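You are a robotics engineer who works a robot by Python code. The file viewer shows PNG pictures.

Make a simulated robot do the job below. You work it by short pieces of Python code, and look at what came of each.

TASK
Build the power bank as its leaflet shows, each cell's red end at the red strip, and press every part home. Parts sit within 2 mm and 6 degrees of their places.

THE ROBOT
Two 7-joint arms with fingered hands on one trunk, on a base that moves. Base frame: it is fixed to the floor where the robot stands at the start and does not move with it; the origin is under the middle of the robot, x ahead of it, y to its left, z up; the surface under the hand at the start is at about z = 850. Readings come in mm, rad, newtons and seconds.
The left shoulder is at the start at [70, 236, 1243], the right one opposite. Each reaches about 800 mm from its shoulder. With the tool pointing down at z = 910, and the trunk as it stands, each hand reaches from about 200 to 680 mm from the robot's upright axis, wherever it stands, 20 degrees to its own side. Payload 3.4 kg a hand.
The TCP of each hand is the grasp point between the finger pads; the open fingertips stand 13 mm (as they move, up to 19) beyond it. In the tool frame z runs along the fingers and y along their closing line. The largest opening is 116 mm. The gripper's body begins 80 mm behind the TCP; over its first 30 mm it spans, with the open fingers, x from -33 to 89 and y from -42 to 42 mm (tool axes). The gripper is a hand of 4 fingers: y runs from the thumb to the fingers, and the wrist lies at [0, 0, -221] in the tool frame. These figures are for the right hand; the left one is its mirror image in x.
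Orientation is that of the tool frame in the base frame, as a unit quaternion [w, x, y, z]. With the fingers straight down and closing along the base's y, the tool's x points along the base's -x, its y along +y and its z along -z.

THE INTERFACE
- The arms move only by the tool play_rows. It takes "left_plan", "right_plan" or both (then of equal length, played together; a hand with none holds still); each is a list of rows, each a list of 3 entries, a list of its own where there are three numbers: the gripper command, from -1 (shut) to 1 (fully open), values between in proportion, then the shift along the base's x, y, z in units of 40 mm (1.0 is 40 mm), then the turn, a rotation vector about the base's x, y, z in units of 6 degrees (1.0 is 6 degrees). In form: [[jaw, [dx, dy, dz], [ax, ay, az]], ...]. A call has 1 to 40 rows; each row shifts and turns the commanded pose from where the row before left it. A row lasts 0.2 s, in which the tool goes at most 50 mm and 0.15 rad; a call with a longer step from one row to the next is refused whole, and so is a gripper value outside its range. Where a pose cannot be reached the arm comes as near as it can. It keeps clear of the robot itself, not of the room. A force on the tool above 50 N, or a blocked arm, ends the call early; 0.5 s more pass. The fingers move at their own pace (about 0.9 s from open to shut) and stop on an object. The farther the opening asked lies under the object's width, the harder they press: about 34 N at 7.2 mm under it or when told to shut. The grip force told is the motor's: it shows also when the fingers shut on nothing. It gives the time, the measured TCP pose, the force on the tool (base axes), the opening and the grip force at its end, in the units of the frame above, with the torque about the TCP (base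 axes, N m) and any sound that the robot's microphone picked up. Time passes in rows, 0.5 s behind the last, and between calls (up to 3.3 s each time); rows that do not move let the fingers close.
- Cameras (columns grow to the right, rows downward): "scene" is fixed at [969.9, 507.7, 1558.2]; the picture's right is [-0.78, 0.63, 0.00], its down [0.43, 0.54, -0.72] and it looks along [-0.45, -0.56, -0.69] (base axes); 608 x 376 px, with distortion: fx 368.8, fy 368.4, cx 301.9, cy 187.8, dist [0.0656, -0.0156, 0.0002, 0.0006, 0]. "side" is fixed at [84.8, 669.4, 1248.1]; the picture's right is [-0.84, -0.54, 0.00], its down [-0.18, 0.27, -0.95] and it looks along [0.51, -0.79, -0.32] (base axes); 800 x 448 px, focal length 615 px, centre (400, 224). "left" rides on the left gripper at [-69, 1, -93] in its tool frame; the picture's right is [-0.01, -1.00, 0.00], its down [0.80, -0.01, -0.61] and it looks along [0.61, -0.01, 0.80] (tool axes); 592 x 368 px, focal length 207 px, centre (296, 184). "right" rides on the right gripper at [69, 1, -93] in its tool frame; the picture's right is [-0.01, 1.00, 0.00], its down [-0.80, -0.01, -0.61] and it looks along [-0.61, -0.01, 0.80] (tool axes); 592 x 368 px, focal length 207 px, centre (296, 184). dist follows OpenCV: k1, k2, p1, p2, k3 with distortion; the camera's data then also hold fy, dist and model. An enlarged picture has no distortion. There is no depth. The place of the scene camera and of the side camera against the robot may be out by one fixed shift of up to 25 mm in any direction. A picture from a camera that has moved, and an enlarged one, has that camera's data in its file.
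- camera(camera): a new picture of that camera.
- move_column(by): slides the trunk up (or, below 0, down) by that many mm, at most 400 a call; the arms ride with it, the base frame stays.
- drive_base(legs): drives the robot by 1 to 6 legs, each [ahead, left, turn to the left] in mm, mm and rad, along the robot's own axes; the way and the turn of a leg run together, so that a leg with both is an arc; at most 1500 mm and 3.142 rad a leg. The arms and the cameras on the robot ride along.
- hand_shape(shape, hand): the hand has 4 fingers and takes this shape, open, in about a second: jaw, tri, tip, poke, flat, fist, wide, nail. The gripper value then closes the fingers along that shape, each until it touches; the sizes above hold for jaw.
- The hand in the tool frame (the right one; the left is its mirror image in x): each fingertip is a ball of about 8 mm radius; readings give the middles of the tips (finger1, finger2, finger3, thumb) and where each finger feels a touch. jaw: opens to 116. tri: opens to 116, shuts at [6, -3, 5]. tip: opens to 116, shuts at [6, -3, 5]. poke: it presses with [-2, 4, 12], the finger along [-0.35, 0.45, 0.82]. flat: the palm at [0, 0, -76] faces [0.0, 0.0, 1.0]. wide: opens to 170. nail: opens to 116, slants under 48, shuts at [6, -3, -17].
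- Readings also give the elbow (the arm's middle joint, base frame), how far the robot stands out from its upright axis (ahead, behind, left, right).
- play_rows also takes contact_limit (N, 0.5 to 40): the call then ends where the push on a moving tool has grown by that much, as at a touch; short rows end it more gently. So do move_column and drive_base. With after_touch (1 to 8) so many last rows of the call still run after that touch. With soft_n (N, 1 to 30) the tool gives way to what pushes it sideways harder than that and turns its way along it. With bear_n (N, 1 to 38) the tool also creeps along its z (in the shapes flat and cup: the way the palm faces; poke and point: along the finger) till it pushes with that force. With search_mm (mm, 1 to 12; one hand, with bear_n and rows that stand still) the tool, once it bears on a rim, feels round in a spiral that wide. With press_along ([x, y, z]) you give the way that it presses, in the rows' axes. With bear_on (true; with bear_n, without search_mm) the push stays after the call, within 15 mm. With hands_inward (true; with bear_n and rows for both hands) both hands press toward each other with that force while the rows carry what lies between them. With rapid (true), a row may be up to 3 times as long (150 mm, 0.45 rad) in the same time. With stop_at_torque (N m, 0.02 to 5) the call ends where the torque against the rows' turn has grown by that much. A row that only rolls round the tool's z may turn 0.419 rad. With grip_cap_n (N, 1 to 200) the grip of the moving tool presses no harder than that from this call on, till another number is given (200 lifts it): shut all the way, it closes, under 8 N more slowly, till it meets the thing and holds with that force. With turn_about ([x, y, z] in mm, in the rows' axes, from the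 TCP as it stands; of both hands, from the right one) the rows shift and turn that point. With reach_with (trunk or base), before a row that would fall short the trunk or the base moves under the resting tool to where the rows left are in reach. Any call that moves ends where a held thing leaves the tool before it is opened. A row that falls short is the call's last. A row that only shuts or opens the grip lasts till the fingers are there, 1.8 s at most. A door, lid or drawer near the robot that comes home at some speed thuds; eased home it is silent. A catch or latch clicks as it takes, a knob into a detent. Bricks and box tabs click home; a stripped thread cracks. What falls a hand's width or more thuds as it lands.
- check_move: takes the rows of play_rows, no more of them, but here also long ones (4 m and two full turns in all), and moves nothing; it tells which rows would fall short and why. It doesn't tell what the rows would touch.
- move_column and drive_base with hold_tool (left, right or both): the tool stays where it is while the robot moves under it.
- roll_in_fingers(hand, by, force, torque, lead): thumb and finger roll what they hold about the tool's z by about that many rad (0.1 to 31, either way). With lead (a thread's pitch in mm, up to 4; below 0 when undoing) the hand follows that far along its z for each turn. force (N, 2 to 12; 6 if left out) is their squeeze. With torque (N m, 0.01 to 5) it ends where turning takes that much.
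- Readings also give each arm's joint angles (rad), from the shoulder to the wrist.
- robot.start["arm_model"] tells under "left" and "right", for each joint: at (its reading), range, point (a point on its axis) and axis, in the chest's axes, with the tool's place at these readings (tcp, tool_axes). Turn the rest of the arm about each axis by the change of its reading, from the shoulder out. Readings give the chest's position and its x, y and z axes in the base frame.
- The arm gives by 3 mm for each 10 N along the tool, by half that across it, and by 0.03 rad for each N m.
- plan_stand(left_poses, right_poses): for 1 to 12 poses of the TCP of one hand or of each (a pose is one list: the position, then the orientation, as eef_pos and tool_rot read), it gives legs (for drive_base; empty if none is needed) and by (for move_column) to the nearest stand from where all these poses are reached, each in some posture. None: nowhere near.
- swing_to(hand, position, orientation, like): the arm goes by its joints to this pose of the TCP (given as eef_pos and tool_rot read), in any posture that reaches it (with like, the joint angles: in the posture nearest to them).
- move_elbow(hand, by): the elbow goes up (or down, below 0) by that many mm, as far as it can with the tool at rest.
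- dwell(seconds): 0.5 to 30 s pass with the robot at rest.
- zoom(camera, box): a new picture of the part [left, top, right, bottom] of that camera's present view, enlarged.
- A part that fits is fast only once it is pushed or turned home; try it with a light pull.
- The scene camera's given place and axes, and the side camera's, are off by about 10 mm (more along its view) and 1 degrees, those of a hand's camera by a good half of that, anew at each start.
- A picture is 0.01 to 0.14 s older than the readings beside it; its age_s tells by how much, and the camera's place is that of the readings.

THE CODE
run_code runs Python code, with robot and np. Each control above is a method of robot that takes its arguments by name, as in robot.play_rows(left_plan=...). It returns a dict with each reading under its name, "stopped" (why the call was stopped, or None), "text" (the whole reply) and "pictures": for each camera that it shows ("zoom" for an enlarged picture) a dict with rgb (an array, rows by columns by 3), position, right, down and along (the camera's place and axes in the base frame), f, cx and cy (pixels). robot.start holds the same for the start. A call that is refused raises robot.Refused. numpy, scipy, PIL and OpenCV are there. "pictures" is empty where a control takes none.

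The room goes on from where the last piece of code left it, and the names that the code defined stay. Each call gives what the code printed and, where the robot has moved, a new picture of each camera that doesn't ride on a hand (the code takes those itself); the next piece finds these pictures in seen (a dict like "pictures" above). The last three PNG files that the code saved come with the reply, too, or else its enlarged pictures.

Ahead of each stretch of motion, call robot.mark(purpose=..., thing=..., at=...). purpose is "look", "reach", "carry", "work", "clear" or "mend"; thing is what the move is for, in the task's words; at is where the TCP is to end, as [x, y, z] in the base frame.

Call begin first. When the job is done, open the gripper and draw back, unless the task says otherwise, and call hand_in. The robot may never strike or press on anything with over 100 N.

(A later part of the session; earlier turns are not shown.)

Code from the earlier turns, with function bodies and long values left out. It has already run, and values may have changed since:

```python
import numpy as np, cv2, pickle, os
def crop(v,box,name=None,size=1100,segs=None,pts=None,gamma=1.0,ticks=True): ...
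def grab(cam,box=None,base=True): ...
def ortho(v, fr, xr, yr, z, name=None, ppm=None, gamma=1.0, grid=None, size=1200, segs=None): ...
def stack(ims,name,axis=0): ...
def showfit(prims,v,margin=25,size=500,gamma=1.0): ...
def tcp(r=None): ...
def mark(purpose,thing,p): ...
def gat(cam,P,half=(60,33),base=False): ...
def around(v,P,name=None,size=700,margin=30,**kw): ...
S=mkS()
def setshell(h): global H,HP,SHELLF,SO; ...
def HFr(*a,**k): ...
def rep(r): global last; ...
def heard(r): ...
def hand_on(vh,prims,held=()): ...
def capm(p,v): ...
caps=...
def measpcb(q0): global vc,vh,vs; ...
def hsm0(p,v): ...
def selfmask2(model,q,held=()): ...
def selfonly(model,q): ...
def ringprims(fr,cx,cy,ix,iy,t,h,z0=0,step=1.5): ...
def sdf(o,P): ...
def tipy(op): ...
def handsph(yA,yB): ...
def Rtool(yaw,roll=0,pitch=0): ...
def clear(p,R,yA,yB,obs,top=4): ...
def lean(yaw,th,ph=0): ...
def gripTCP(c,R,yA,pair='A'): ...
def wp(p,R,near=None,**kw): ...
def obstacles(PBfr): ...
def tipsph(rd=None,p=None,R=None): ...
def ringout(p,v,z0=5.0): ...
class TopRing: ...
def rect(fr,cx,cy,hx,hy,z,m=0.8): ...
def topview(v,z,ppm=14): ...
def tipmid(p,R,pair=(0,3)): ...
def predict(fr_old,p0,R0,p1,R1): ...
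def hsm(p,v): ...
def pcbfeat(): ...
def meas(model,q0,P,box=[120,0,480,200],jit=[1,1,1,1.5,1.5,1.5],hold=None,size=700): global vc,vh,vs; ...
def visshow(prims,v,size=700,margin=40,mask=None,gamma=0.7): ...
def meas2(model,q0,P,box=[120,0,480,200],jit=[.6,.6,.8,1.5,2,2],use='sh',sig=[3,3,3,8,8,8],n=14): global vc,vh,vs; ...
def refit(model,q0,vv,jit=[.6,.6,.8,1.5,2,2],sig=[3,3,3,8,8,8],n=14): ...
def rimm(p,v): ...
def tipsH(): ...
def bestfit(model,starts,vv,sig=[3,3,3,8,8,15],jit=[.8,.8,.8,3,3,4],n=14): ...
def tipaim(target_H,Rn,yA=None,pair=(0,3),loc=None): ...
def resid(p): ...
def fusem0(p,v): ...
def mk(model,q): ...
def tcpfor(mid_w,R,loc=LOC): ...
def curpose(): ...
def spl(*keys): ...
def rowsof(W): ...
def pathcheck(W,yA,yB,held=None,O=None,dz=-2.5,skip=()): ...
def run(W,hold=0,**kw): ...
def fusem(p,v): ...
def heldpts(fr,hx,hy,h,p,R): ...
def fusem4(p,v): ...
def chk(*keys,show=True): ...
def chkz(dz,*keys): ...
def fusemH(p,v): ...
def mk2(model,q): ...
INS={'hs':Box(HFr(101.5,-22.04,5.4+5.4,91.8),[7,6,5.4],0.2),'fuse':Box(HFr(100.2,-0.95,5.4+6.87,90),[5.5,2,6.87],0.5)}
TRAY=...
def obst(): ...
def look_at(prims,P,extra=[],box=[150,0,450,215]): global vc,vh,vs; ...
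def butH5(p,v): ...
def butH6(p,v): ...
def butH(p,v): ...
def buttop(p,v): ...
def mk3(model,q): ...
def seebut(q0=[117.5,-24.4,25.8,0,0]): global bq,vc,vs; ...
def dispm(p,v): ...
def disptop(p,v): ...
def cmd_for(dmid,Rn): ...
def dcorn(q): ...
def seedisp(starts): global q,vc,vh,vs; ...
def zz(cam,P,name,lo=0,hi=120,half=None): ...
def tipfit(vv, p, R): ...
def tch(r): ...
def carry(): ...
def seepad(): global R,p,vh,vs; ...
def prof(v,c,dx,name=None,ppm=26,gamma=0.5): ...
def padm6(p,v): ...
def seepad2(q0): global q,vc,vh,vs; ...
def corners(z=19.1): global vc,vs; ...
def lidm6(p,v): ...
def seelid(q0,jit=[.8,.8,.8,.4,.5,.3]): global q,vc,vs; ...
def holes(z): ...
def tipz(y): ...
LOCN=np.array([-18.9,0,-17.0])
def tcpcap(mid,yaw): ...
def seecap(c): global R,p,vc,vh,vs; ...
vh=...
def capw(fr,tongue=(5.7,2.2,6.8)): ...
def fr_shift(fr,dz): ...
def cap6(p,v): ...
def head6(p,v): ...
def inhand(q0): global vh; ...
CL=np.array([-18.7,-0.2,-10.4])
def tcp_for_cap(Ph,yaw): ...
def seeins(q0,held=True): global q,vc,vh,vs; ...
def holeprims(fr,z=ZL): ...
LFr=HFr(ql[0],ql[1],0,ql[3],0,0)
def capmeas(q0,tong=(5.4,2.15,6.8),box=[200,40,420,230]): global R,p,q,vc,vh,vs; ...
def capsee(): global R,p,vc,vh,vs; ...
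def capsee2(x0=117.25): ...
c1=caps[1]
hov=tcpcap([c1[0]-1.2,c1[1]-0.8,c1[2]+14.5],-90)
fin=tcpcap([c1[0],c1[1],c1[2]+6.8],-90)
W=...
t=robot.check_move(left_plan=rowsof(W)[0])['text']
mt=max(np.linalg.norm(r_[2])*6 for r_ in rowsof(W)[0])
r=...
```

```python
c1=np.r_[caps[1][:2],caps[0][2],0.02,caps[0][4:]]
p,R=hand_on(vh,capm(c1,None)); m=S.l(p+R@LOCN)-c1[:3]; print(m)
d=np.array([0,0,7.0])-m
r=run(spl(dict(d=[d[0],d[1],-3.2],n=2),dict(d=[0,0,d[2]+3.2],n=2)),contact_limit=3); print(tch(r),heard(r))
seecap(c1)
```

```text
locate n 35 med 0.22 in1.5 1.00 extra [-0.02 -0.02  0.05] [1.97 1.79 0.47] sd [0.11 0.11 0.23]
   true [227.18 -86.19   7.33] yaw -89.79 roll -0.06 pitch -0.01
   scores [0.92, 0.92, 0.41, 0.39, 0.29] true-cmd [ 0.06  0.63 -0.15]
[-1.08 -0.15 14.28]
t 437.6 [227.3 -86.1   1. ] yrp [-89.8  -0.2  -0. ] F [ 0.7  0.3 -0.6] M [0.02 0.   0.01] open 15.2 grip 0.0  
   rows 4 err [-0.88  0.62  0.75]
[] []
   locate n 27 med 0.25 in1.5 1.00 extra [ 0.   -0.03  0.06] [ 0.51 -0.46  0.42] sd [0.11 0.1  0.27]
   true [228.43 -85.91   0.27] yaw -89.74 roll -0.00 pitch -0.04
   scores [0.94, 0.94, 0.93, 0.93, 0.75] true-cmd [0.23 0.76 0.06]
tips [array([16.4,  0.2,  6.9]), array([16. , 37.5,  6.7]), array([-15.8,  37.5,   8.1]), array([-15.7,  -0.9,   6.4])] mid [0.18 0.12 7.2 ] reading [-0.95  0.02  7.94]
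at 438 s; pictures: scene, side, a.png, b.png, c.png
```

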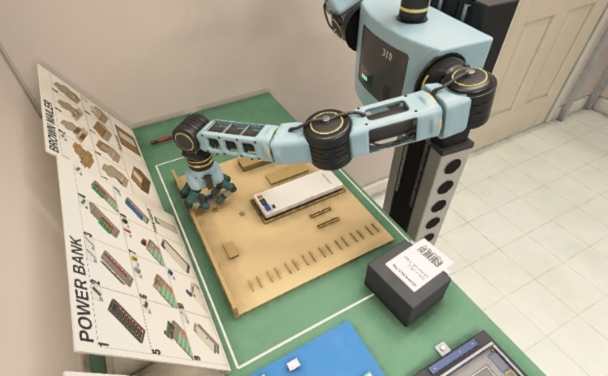

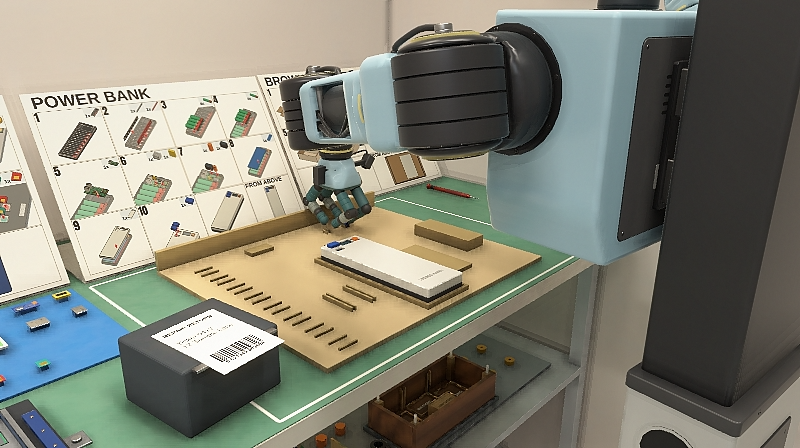

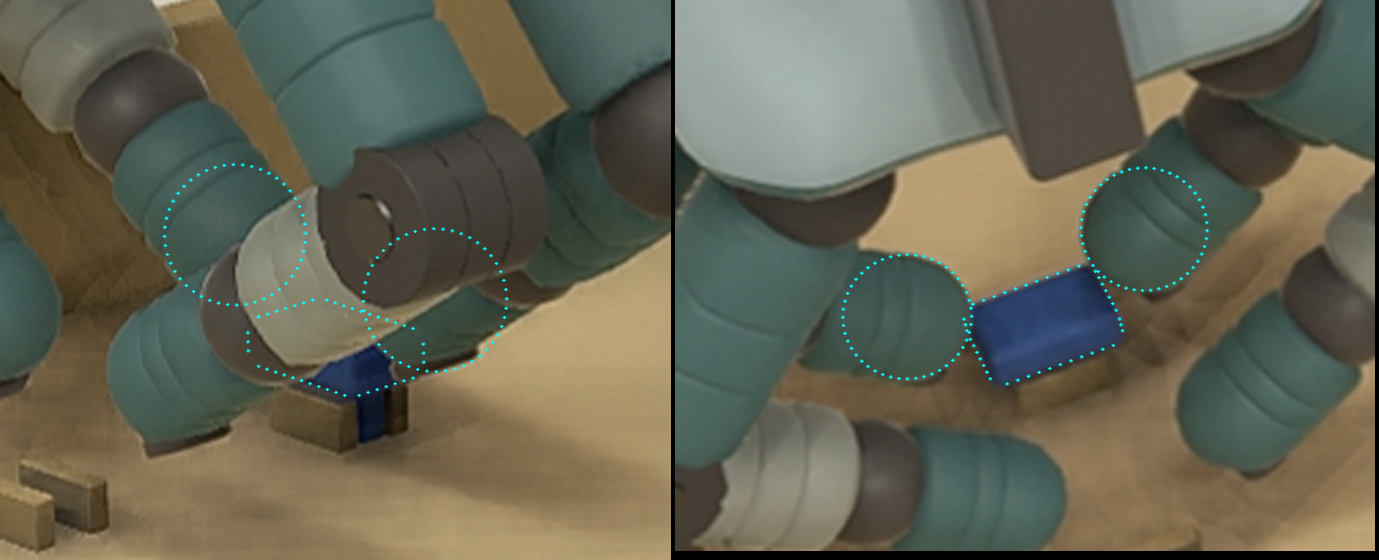

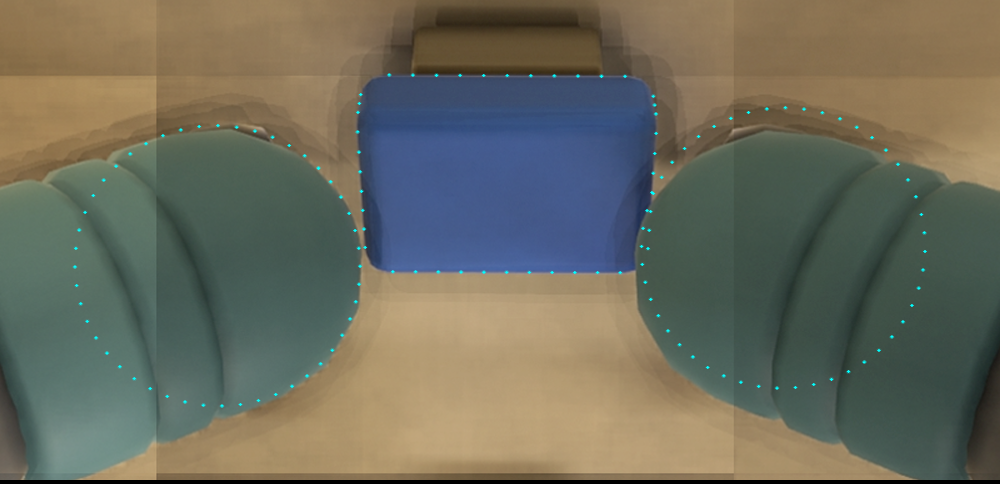

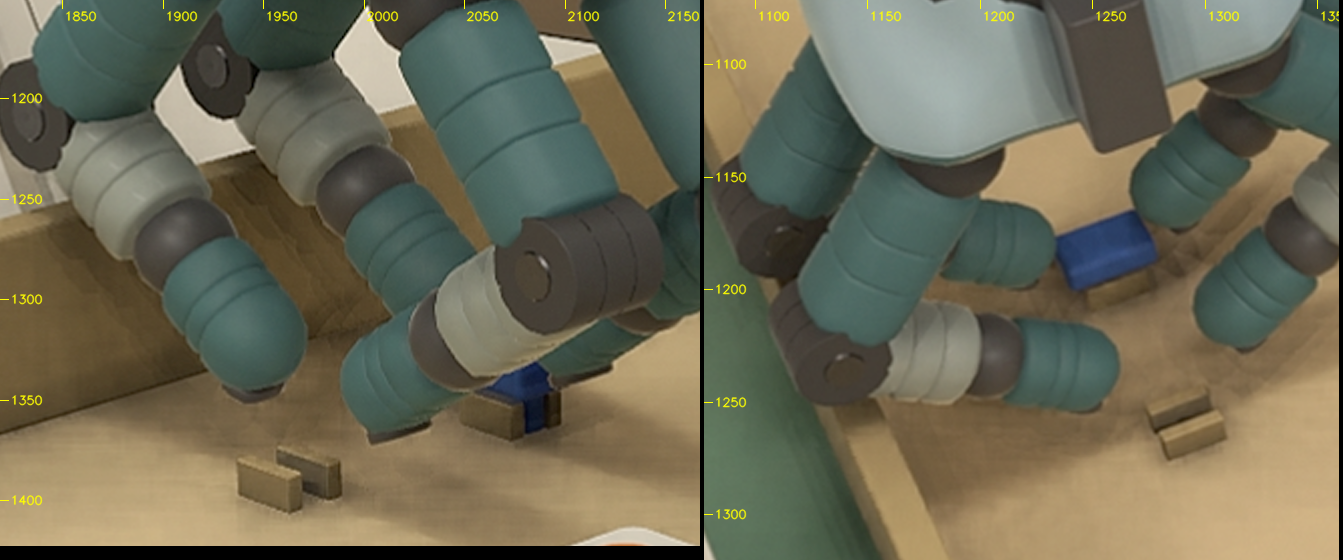

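```python
r=run(spl(dict(d=[-0.15,0,-0.9],open=12,n=1),dict(open=4,n=1)),grip_cap_n=3); print(np.round(r['left_fingertips'],1).tolist(),tch(r),heard(r))
if 5.5<r['left_opening']<11:
    mark('carry','blue cap',[228,-86,3])
    r=run(spl(dict(d=[0,0,4],n=2))); print(np.round(r['left_fingertips'],1).tolist(),tch(r),heard(r))
P=np.array([S.w([c1[0]+x,c1[1]+y,z]) for x in(-22,22) for y in(-10,10) for z in(-3,25)])
vs=gat('side',P); vc=gat('scene',P)
q=inhand([*H.l(tcp()[0]+tcp()[1]@CL),0,0,0])
stack([around(vs,P,size=700,margin=0,gamma=.8),around(vc,P,size=700,margin=0,gamma=.8)],'a.png',axis=1); crop(vh,[1410,770,2110,1190],'b.png',size=1000,gamma=.8)
```

```text
t 438.5 [228.7 -86.4   1.8] yrp [-89.8  -0.2  -0.1] F [-0.7 -0.4  2.7] M [-0.03  0.   -0.01] open 8.6 grip 2.7  
   rows 2 err [0.65 0.24 2.45]
[[-19.3, 12.8, -18.2], [18.4, 11.0, -18.1], [19.0, -10.8, -18.0], [-19.0, -12.2, -18.2]] [[-19.3, 9.6, -9.8], [-19.1, -8.5, -9.2]] []
t 439.4 [228.8 -87.1   2.1] yrp [-89.8  -0.2  -0. ] F [-0.8  0.2  0.5] M [-0.    0.01  0.03] open 7.1 grip 2.9  
   rows 2 err [ 0.76 -0.46 -1.25]
[[-18.4, 11.5, -16.9], [19.6, 10.4, -18.1], [19.6, -8.7, -18.5], [-19.3, -12.1, -17.2]] [[-19.2, 8.5, -9.4], [-19.1, -9.3, -8.5]] []
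score 0.99 (6 of 10) fit [229.75, -105.92, 12.11, -0.26, 0.3, -0.18] [('left', 21, 0.03)]
cap in tool [-19.26   0.38 -10.19] axes [-0.1  0.4  0.6]
at 439 s; pictures: scene, side, a.png, b.png
```

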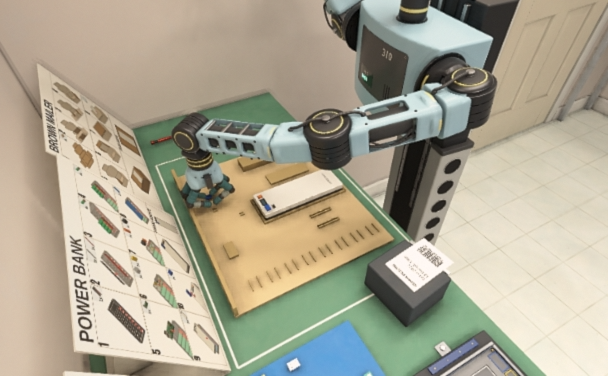

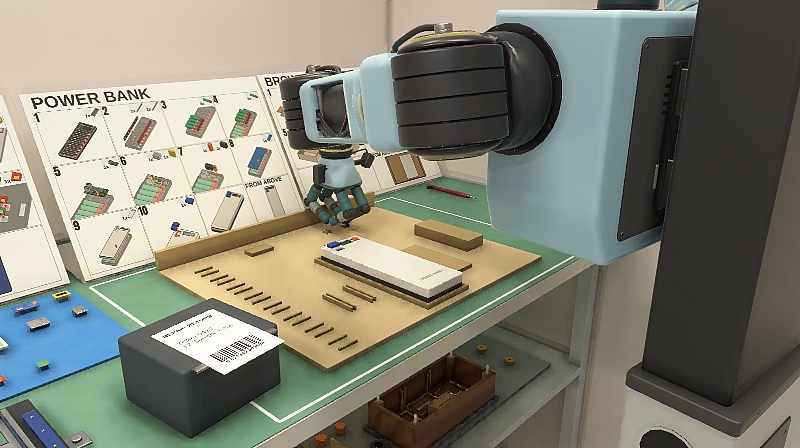

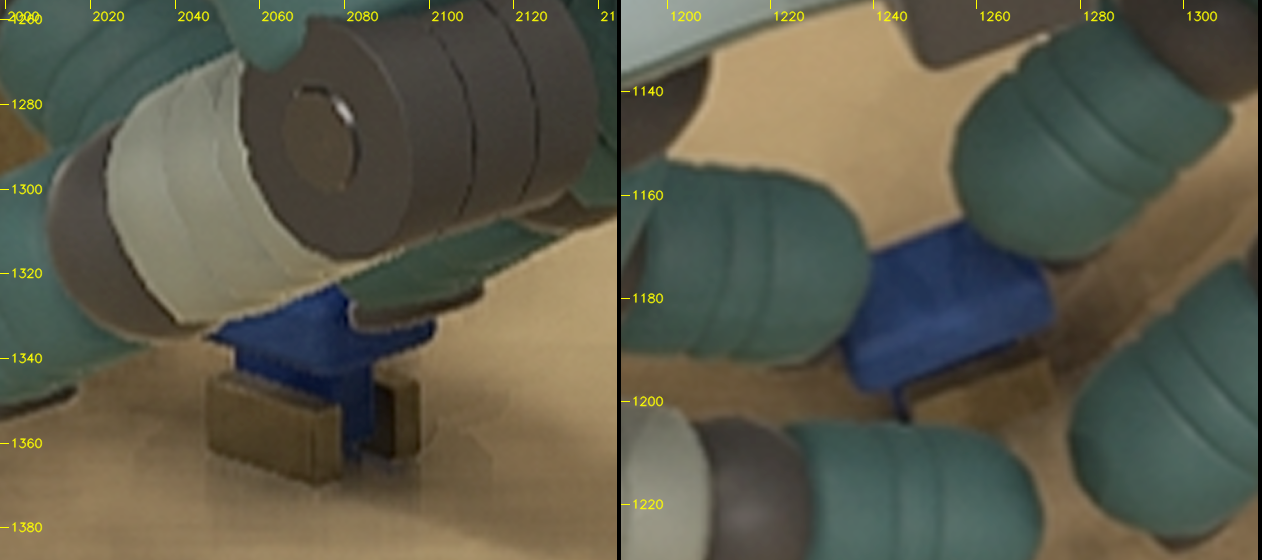

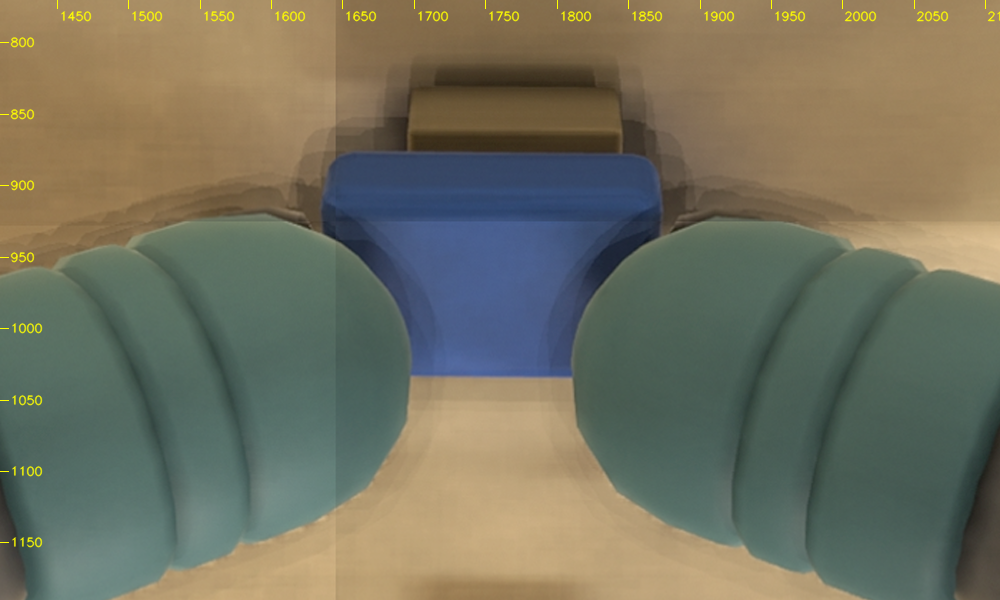

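```python
TRAY.pop('cap1',None)
CL=np.array([-19.1,0.45,-10.3])
tg=tcp_for_cap([101.25-1.4,23.2,39.2],0); print(tg)
W=spl(dict(d=[0,0,13],n=2),dict(p=[207,-74,37],yaw=-71,n=3),dict(p=[tg[0]+8,tg[1]-8,42],yaw=-12,n=8),dict(p=tg,yaw=0,n=4))
pathcheck(W,12,9.8,dz=-1.5,held=np.array([[-19.1+a,b,z] for a in(-6,6) for b in(-9,9) for z in(-5,)]+[[-19.1+a,b,2.3] for a in(-2.5,2.5) for b in(-6,6)]))
t=robot.check_move(left_plan=rowsof(W)[0])['text']; mt=max(np.linalg.norm(r_[2])*6 for r_ in rowsof(W)[0]); print(t[:30],mt)
USBP=np.array([S.w([x,y,z]) for x in(80,130) for y in(5,42) for z in(20,45)])
def capsee3(x0=101.25):
    global vs,vc,vh,p,R
    vs=gat('side',USBP); vc=gat('scene',USBP); vh=grab('left',[200,40,440,230],base=False); vh.read=last
    p,R=hand_on(vh,holeprims(LFr)[2:]); top=p+R@CL; print('cap top by hand',np.round(LFr.l(top),2))
    f=HFr(*H.l(top),90,0,0); pr=capw(f,(5.6,2.35,6.8)); hp=holeprims(LFr)
    stack([showfit(pr[1:]+hp[:1],vs,size=680,margin=22,gamma=.6),crop(vh,[1600,780,1920,1080],size=680,gamma=.6)],'a.png',axis=1)
    stack([showfit(pr[:1]+hp[2:],vh,size=1000,margin=25,gamma=.8)],'b.png')
    stack([ortho(v,LFr,(x0-9.25,x0+8.75),(12,34),23.35,ppm=24,gamma=0.55,grid=1) for v in (vs,vc,vh)],'c.png',axis=1)
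if t.startswith('every') and mt<8.55:
    mark('carry','blue cap',tcp_for_cap([101.25,23,30],0))
    r=run(W); print(np.round(r['left_fingertips'],1).tolist(),tch(r),heard(r))
    capsee3()
```

```text
[80.47 22.3  28.9 ]
rows 17 max step 24.0 max turn 8.5
[(7.6, 'wall', 6.8, 'tray'), (14.6, 'wall', 15.0, 'tray'), (22.6, 'wall', 23.0, 'tray'), (32.9, 'wall', 31.2, 'tray'), (40.6, 'wall', 35.7, 'tray'), (46.2, 'lid', 36.9, 'tray'), (32.5, 'lid', 37.9, 'tray'), (23.8, 'lid', 38.8, 'tray'), (21.4, 'but', 24.4, 'lid'), (19.3, 'cap0', 14.6, 'lid'), (20.4, 'cap0', 14.2, 'but'), (18.6, 'cap0', 9.6, 'cap0'), (18.7, 'cap0', 8.8, 'cap0'), (16.7, 'cap0', 7.6, 'cap0'), (12.7, 'cap0', 6.7, 'cap0'), (9.8, 'cap0', 3.7, 'lid'), (9.2, 'cap0', 1.7, 'lid')]
every row is in reach
left fin 8.464586350045138
t 443.1 [80.  23.9 31.2] yrp [-0.  -0.   0.2] F [ 0.7 -0.9 -0.3] M [ 0.    0.03 -0.01] open 6.5 grip 2.6  
   rows 17 err [-0.51  1.64  2.26]
[[-18.4, 11.5, -16.9], [19.3, 8.7, -17.9], [19.6, -8.7, -18.5], [-19.3, -12.1, -17.2]] [[-18.4, 9.0, -8.5], [-19.2, -9.0, -8.4]] []
   locate n 112 med 0.21 in1.5 1.00 extra [0.61 0.02 0.08] [-0.    0.67  2.69] sd [0.1  0.46 0.14]
   true [80.44 23.53 28.52] yaw -0.16 roll 0.00 pitch -0.44
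   scores [0.95, 0.95, 0.95, 0.95, 0.65] true-cmd [-0.03  1.23 -0.38]
cap top by hand [99.73 24.19 38.96]
at 443 s; pictures: scene, side, a.png, b.png, c.png
```

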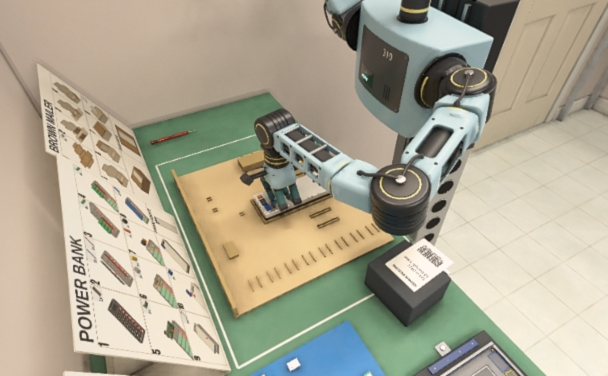

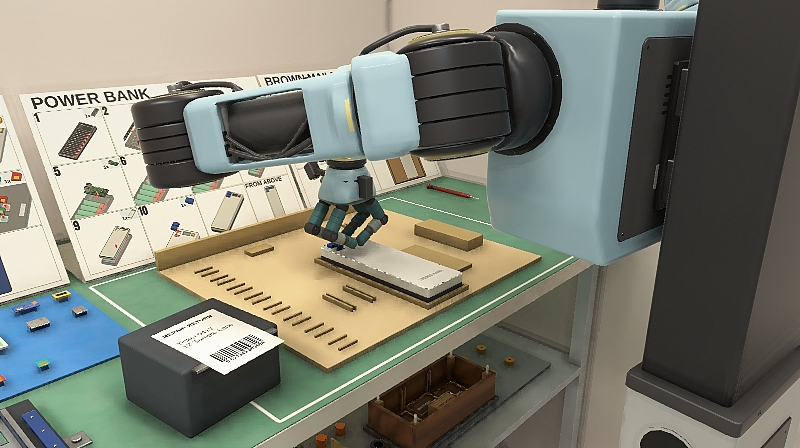

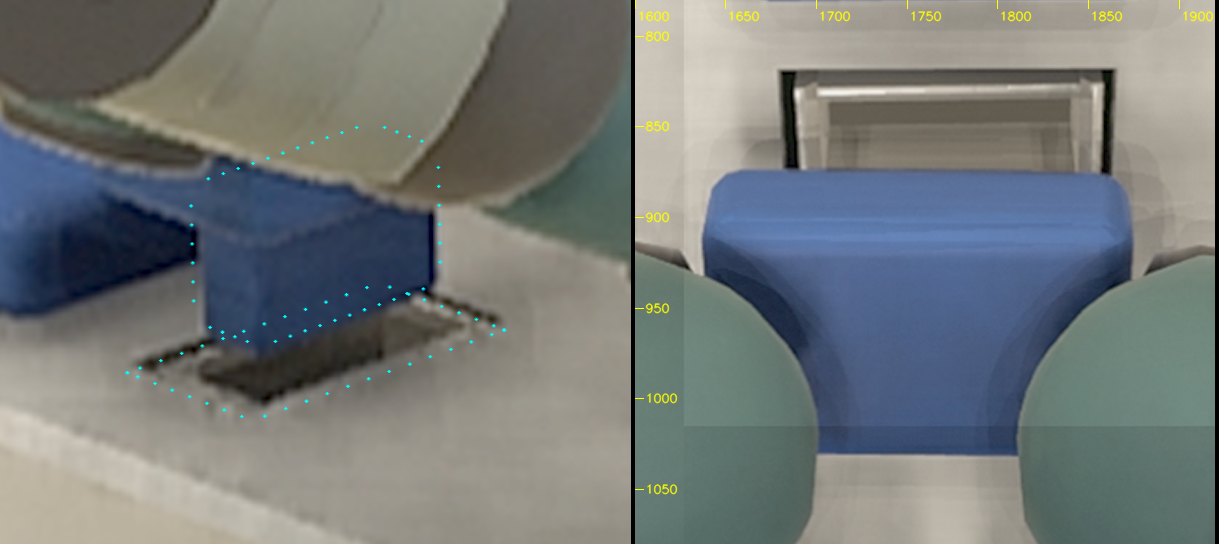

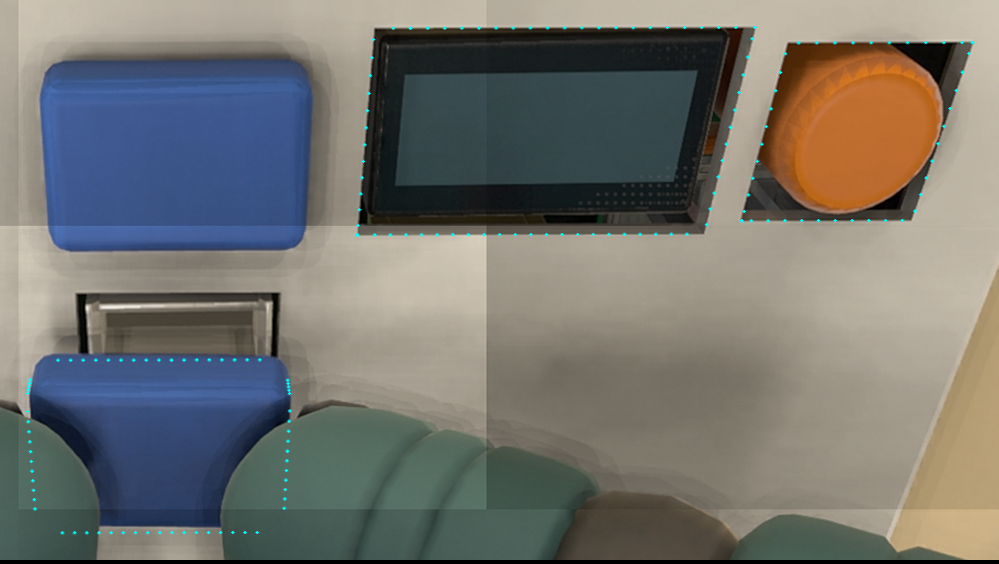

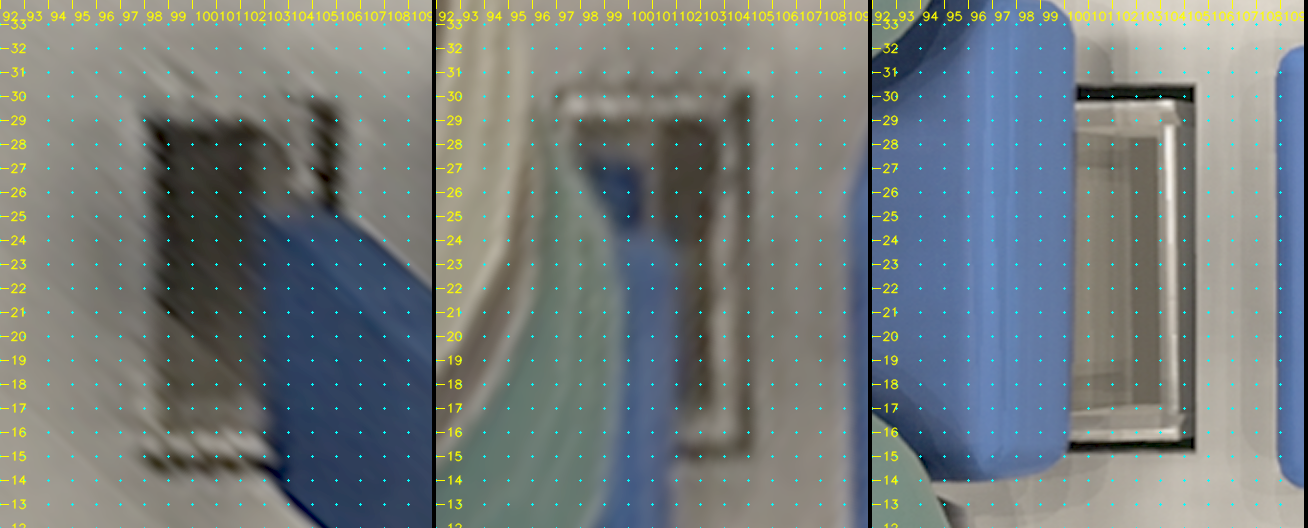

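```python
CL=np.array([-19.0,0.45,-9.7])
r=run(spl(dict(d=[1.8,-1.2,-1.6],n=2)),contact_limit=2); print(tch(r),heard(r))
capsee3()
```

```text
t 444.0 [82.2 21.7 28.8] yrp [-0.  -0.   0.2] F [0.4 0.5 0.7] M [0.01 0.02 0.01] open 6.5 grip 3.5  
   rows 2 err [-0.11  0.57  1.46]
[[-19.1, 9.2, -9.3], [-19.8, -9.3, -9.1]] []
   locate n 112 med 0.22 in1.5 1.00 extra [ 0.79  0.05 -0.11] [0.13 0.5  1.63] sd [0.11 0.51 0.13]
   true [81.35 22.14 26.08] yaw -0.10 roll 0.10 pitch -0.58
   scores [0.94, 0.93, 0.93, 0.93, 0.6] true-cmd [-0.92  1.04 -1.22]
cap top by hand [100.52  22.8   35.98]
at 444 s; pictures: scene, side, a.png, b.png, c.png
```

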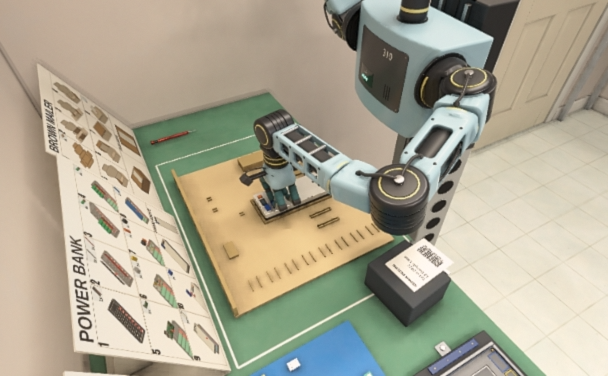

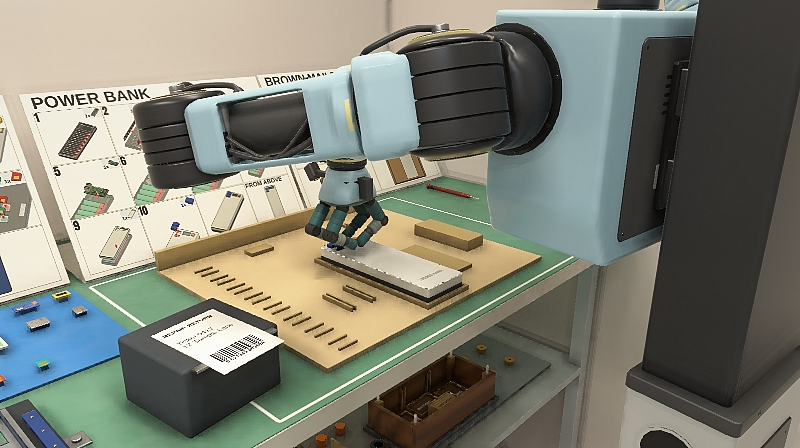

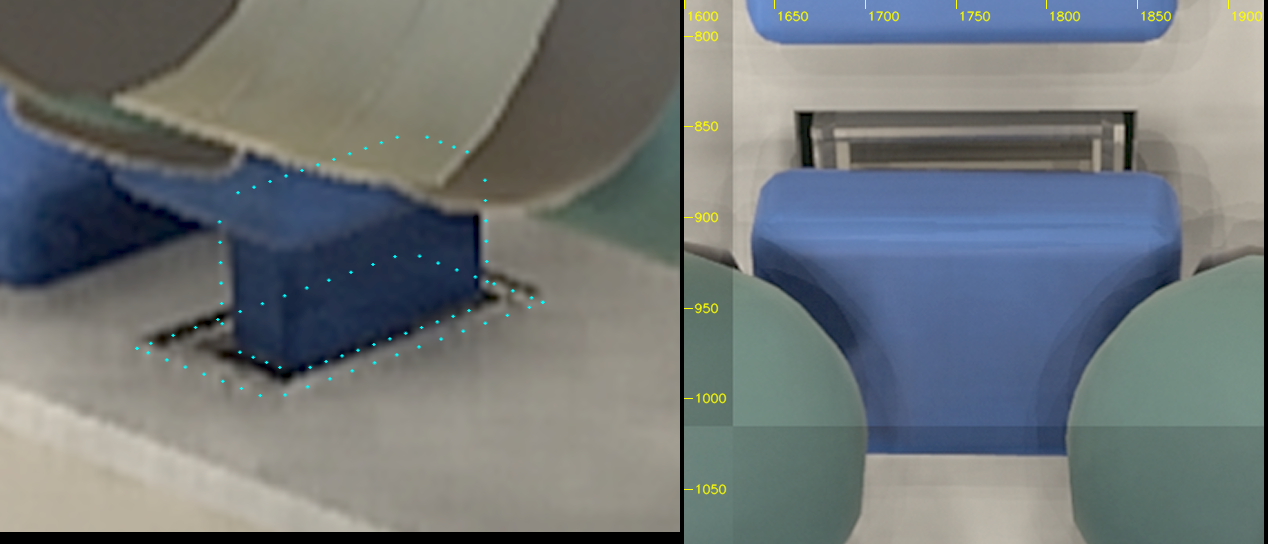

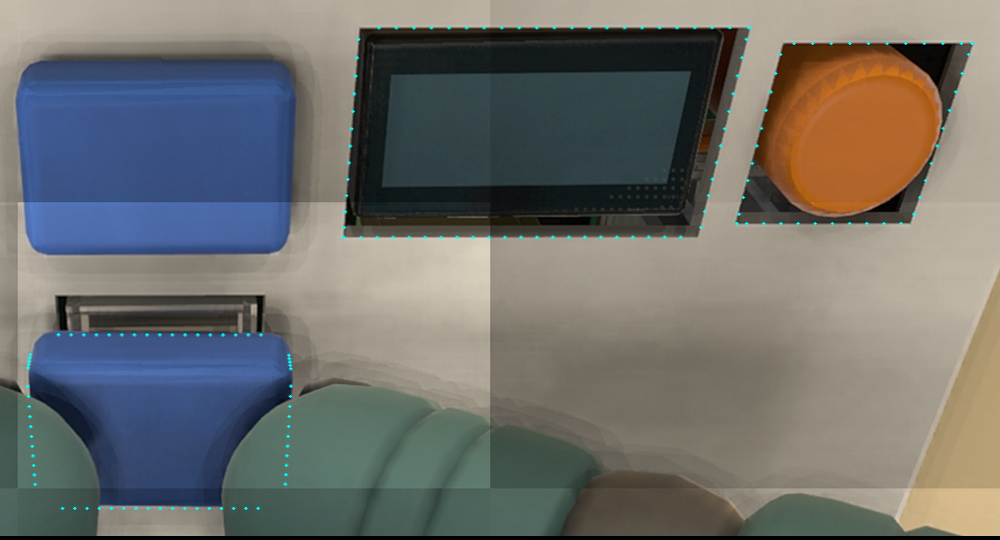

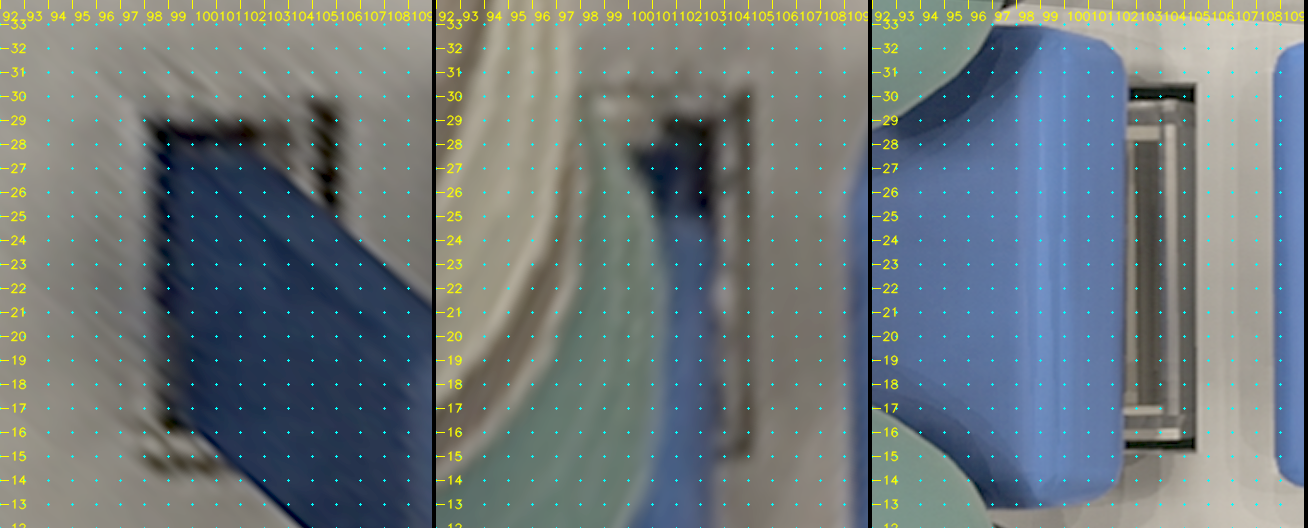

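```python
r=run(spl(dict(d=[0.7,0.3,0],n=1),dict(d=[0.1,0,-1.8],n=2))); print(tch(r),heard(r))
capsee3()
```

```text
t 444.8 [82.4 22.9 27.2] yrp [-0.  -0.   0.2] F [-0.7 -0.2  2. ] M [ 0.03 -0.04  0.02] open 6.5 grip 3.5  
   rows 3 err [-0.71  1.52  1.66]
[[-17.8, 9.5, -8.4], [-18.6, -8.6, -9.0]] []
   locate n 112 med 0.18 in1.5 1.00 extra [ 0.78  0.07 -0.09] [0.8  1.17 0.76] sd [0.14 0.48 0.13]
   true [82.63 22.25 26.  ] yaw -0.09 roll 0.14 pitch -0.57
   scores [0.95, 0.95, 0.95, 0.95, 0.67] true-cmd [-0.44  0.85  0.5 ]
cap top by hand [101.81  22.91  35.89]
at 445 s; pictures: scene, side, a.png, b.png, c.png
```

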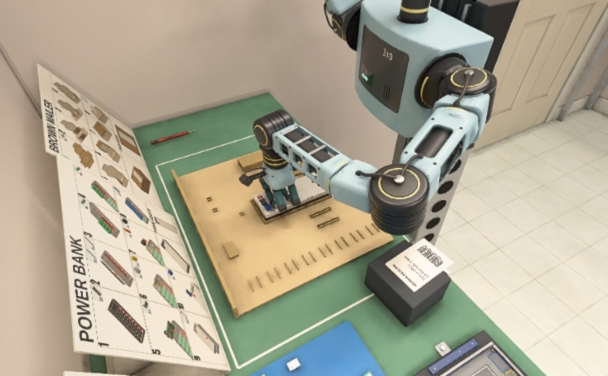

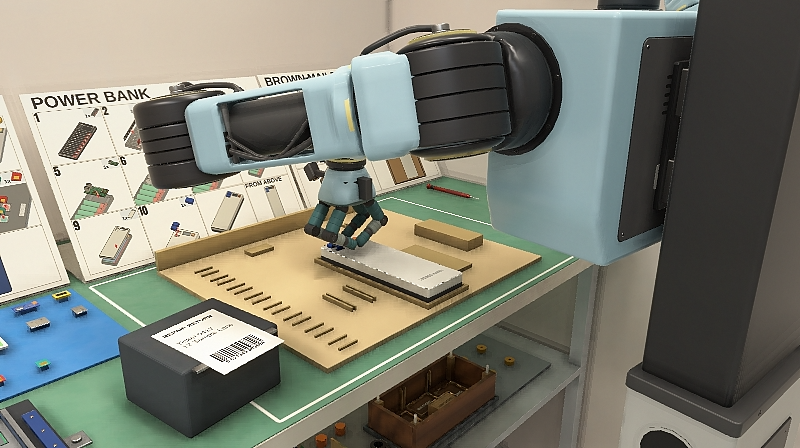

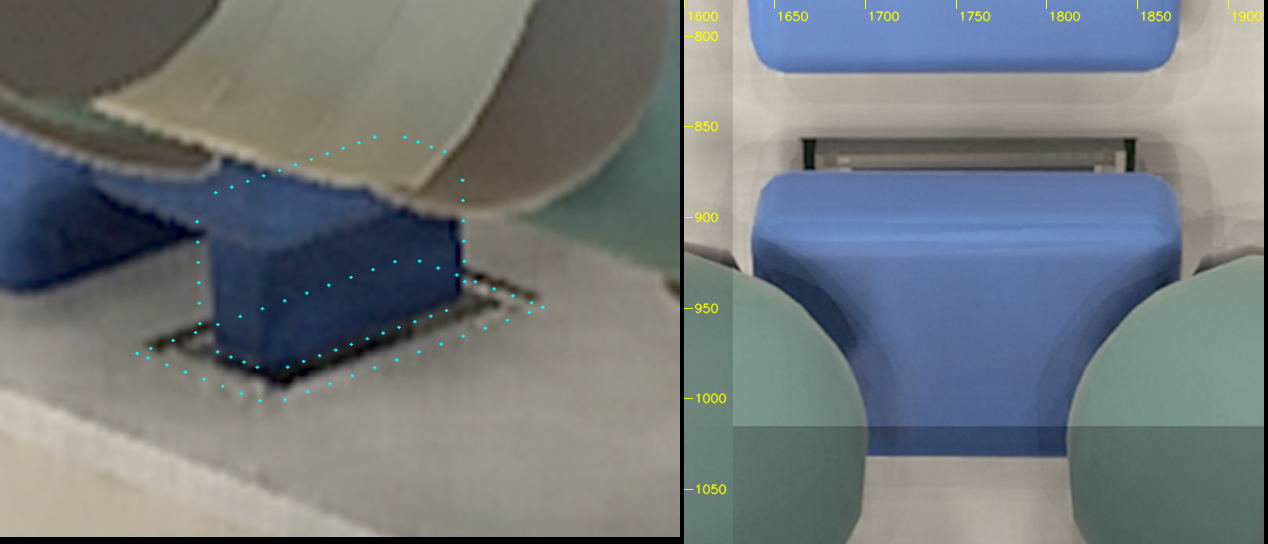

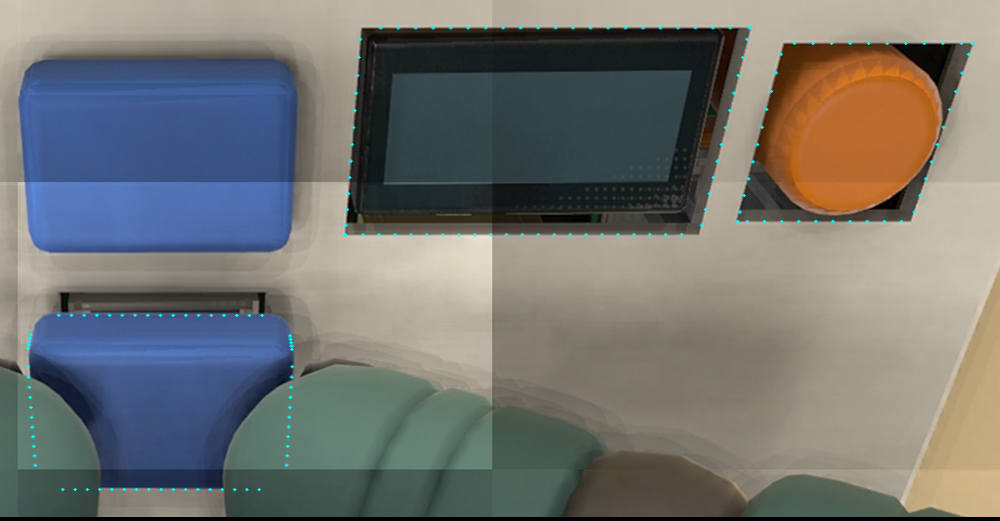

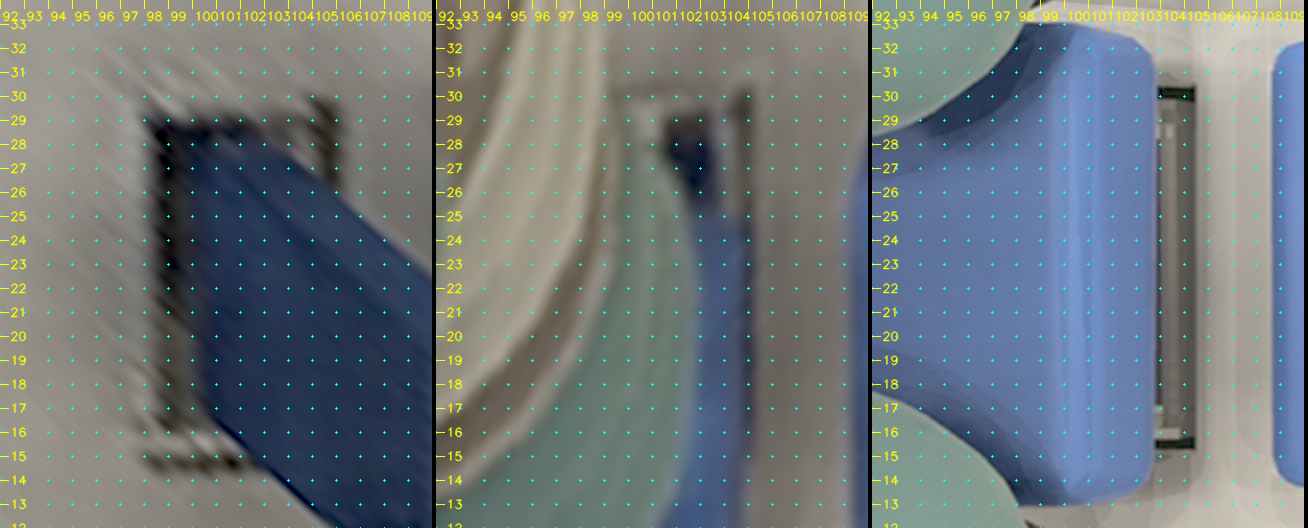

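```python
r=run(spl(dict(d=[-0.6,0.15,-0.3],n=2))); print(tch(r),heard(r))
capsee3()
```

```text
t 445.5 [81.2 22.2 27.3] yrp [-0.  -0.   0.2] F [ 1.  -0.2 -0.5] M [ 0.03 -0.01  0.03] open 6.5 grip 3.2  
   rows 2 err [-1.31  0.66  2.06]
[[-17.5, 9.5, -8.8], [-19.9, -9.6, -9.3]] []
   locate n 112 med 0.20 in1.5 1.00 extra [ 0.43  0.04 -0.06] [-0.44  0.87  1.02] sd [0.11 0.45 0.12]
   true [82.01 22.36 24.39] yaw -0.09 roll 0.05 pitch -0.35
   scores [0.94, 0.93, 0.92, 0.92, 0.68] true-cmd [-0.46  0.82 -0.81]
cap top by hand [101.23  23.04  34.2 ]
at 445 s; pictures: scene, side, a.png, b.png, c.png
```

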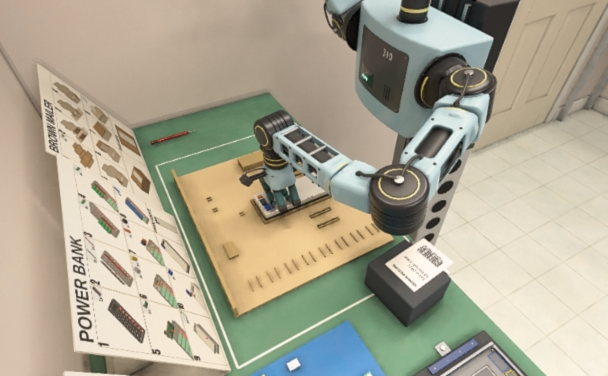

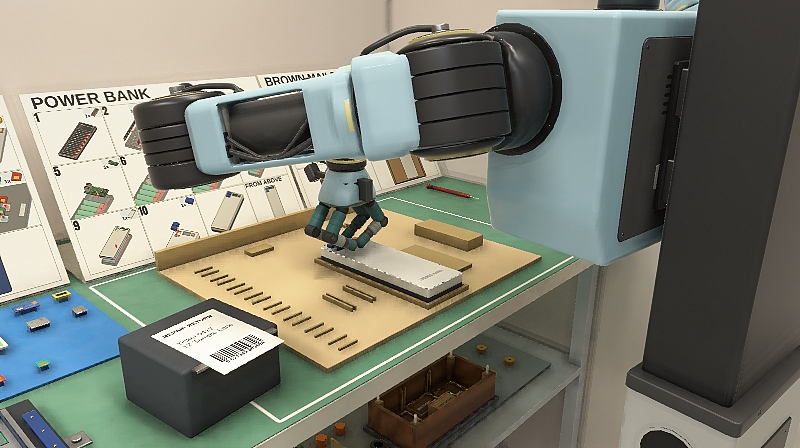

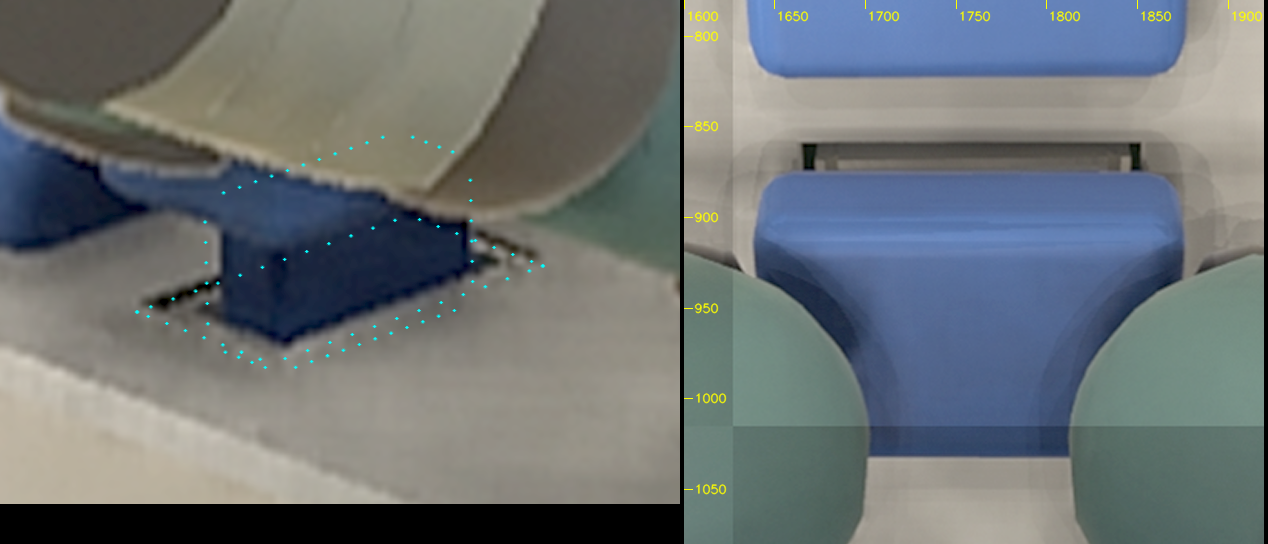

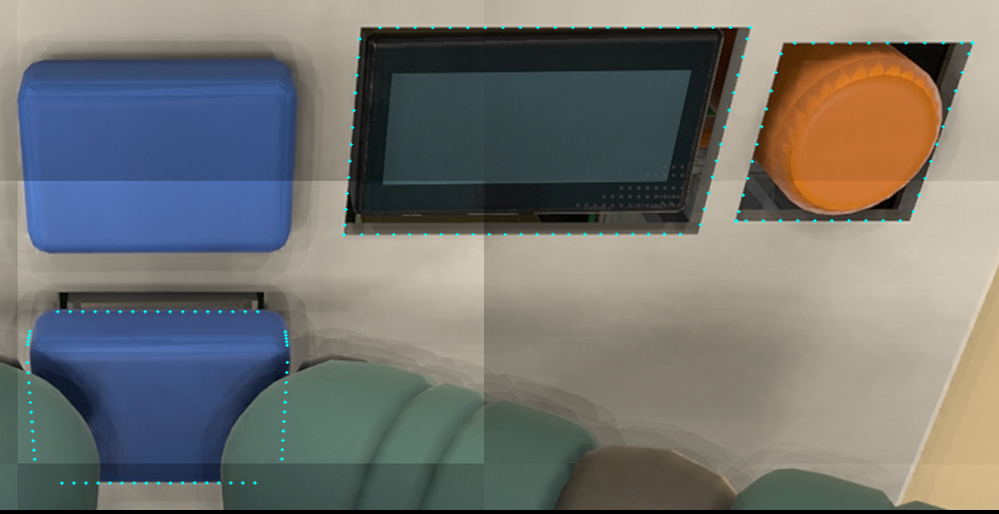

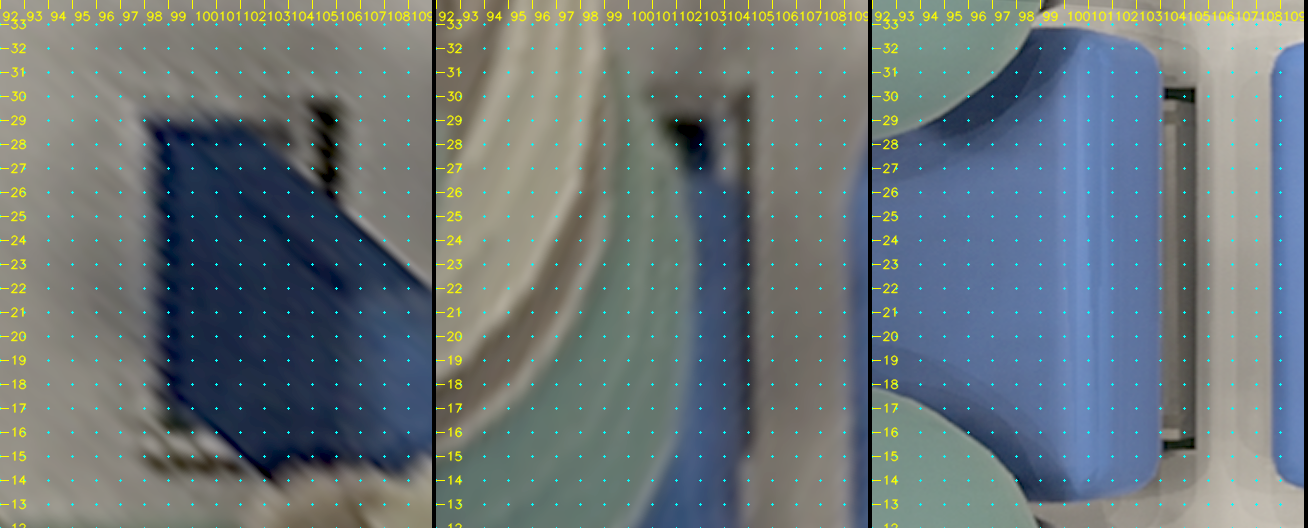

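```python
mark('work','blue cap',tcp_for_cap([101.25,23,29.1],0))
r=run(spl(dict(d=[0,0,-5.0],n=3))); print(tch(r),heard(r))
if not heard(r):
    r=run(spl(dict(d=[0,0,-4.8],n=3)),contact_limit=10,grip_cap_n=7); print(np.round(r['left_fingertips'],1).tolist(),tch(r),heard(r))
capsee3()
```

```text
t 446.2 [81.7 23.6 23.6] yrp [-0.  -0.   0.2] F [ 0.1 -0.6  1.8] M [ 0.01 -0.04  0.  ] open 6.5 grip 3.2  
   rows 3 err [-0.73  2.08  3.36]
[[-18.2, 8.9, -9.2], [-19.1, -8.7, -8.8]] []
t 447.2 [81.6 22.3 20.6] yrp [ 0.4 -0.1 -0.2] F [-0.1 -1.7 10.3] M [-0.01 -0.23  0.  ] open 6.9 grip 7.3  ['heard: snap']
   rows 3 err [-0.91  0.73  5.16]
[[-19.3, 11.9, -17.8], [19.0, 7.0, -19.8], [19.6, -7.1, -19.6], [-19.2, -12.1, -19.1]] [[-18.3, 9.0, -10.3], [-17.8, -8.7, -10.4]] ['heard: snap']
   locate n 111 med 0.20 in1.5 1.00 extra [ 0.76 -0.02 -0.09] [0.44 0.96 0.05] sd [0.11 0.42 0.1 ]
   true [81.97 22.08 18.63] yaw 0.39 roll 0.11 pitch -0.91
   scores [0.95, 0.94, 0.94, 0.67, 0.38] true-cmd [-0.5   0.53  3.23]
cap top by hand [101.08  22.9   28.63]
at 447 s; pictures: scene, side, a.png, b.png, c.png
```

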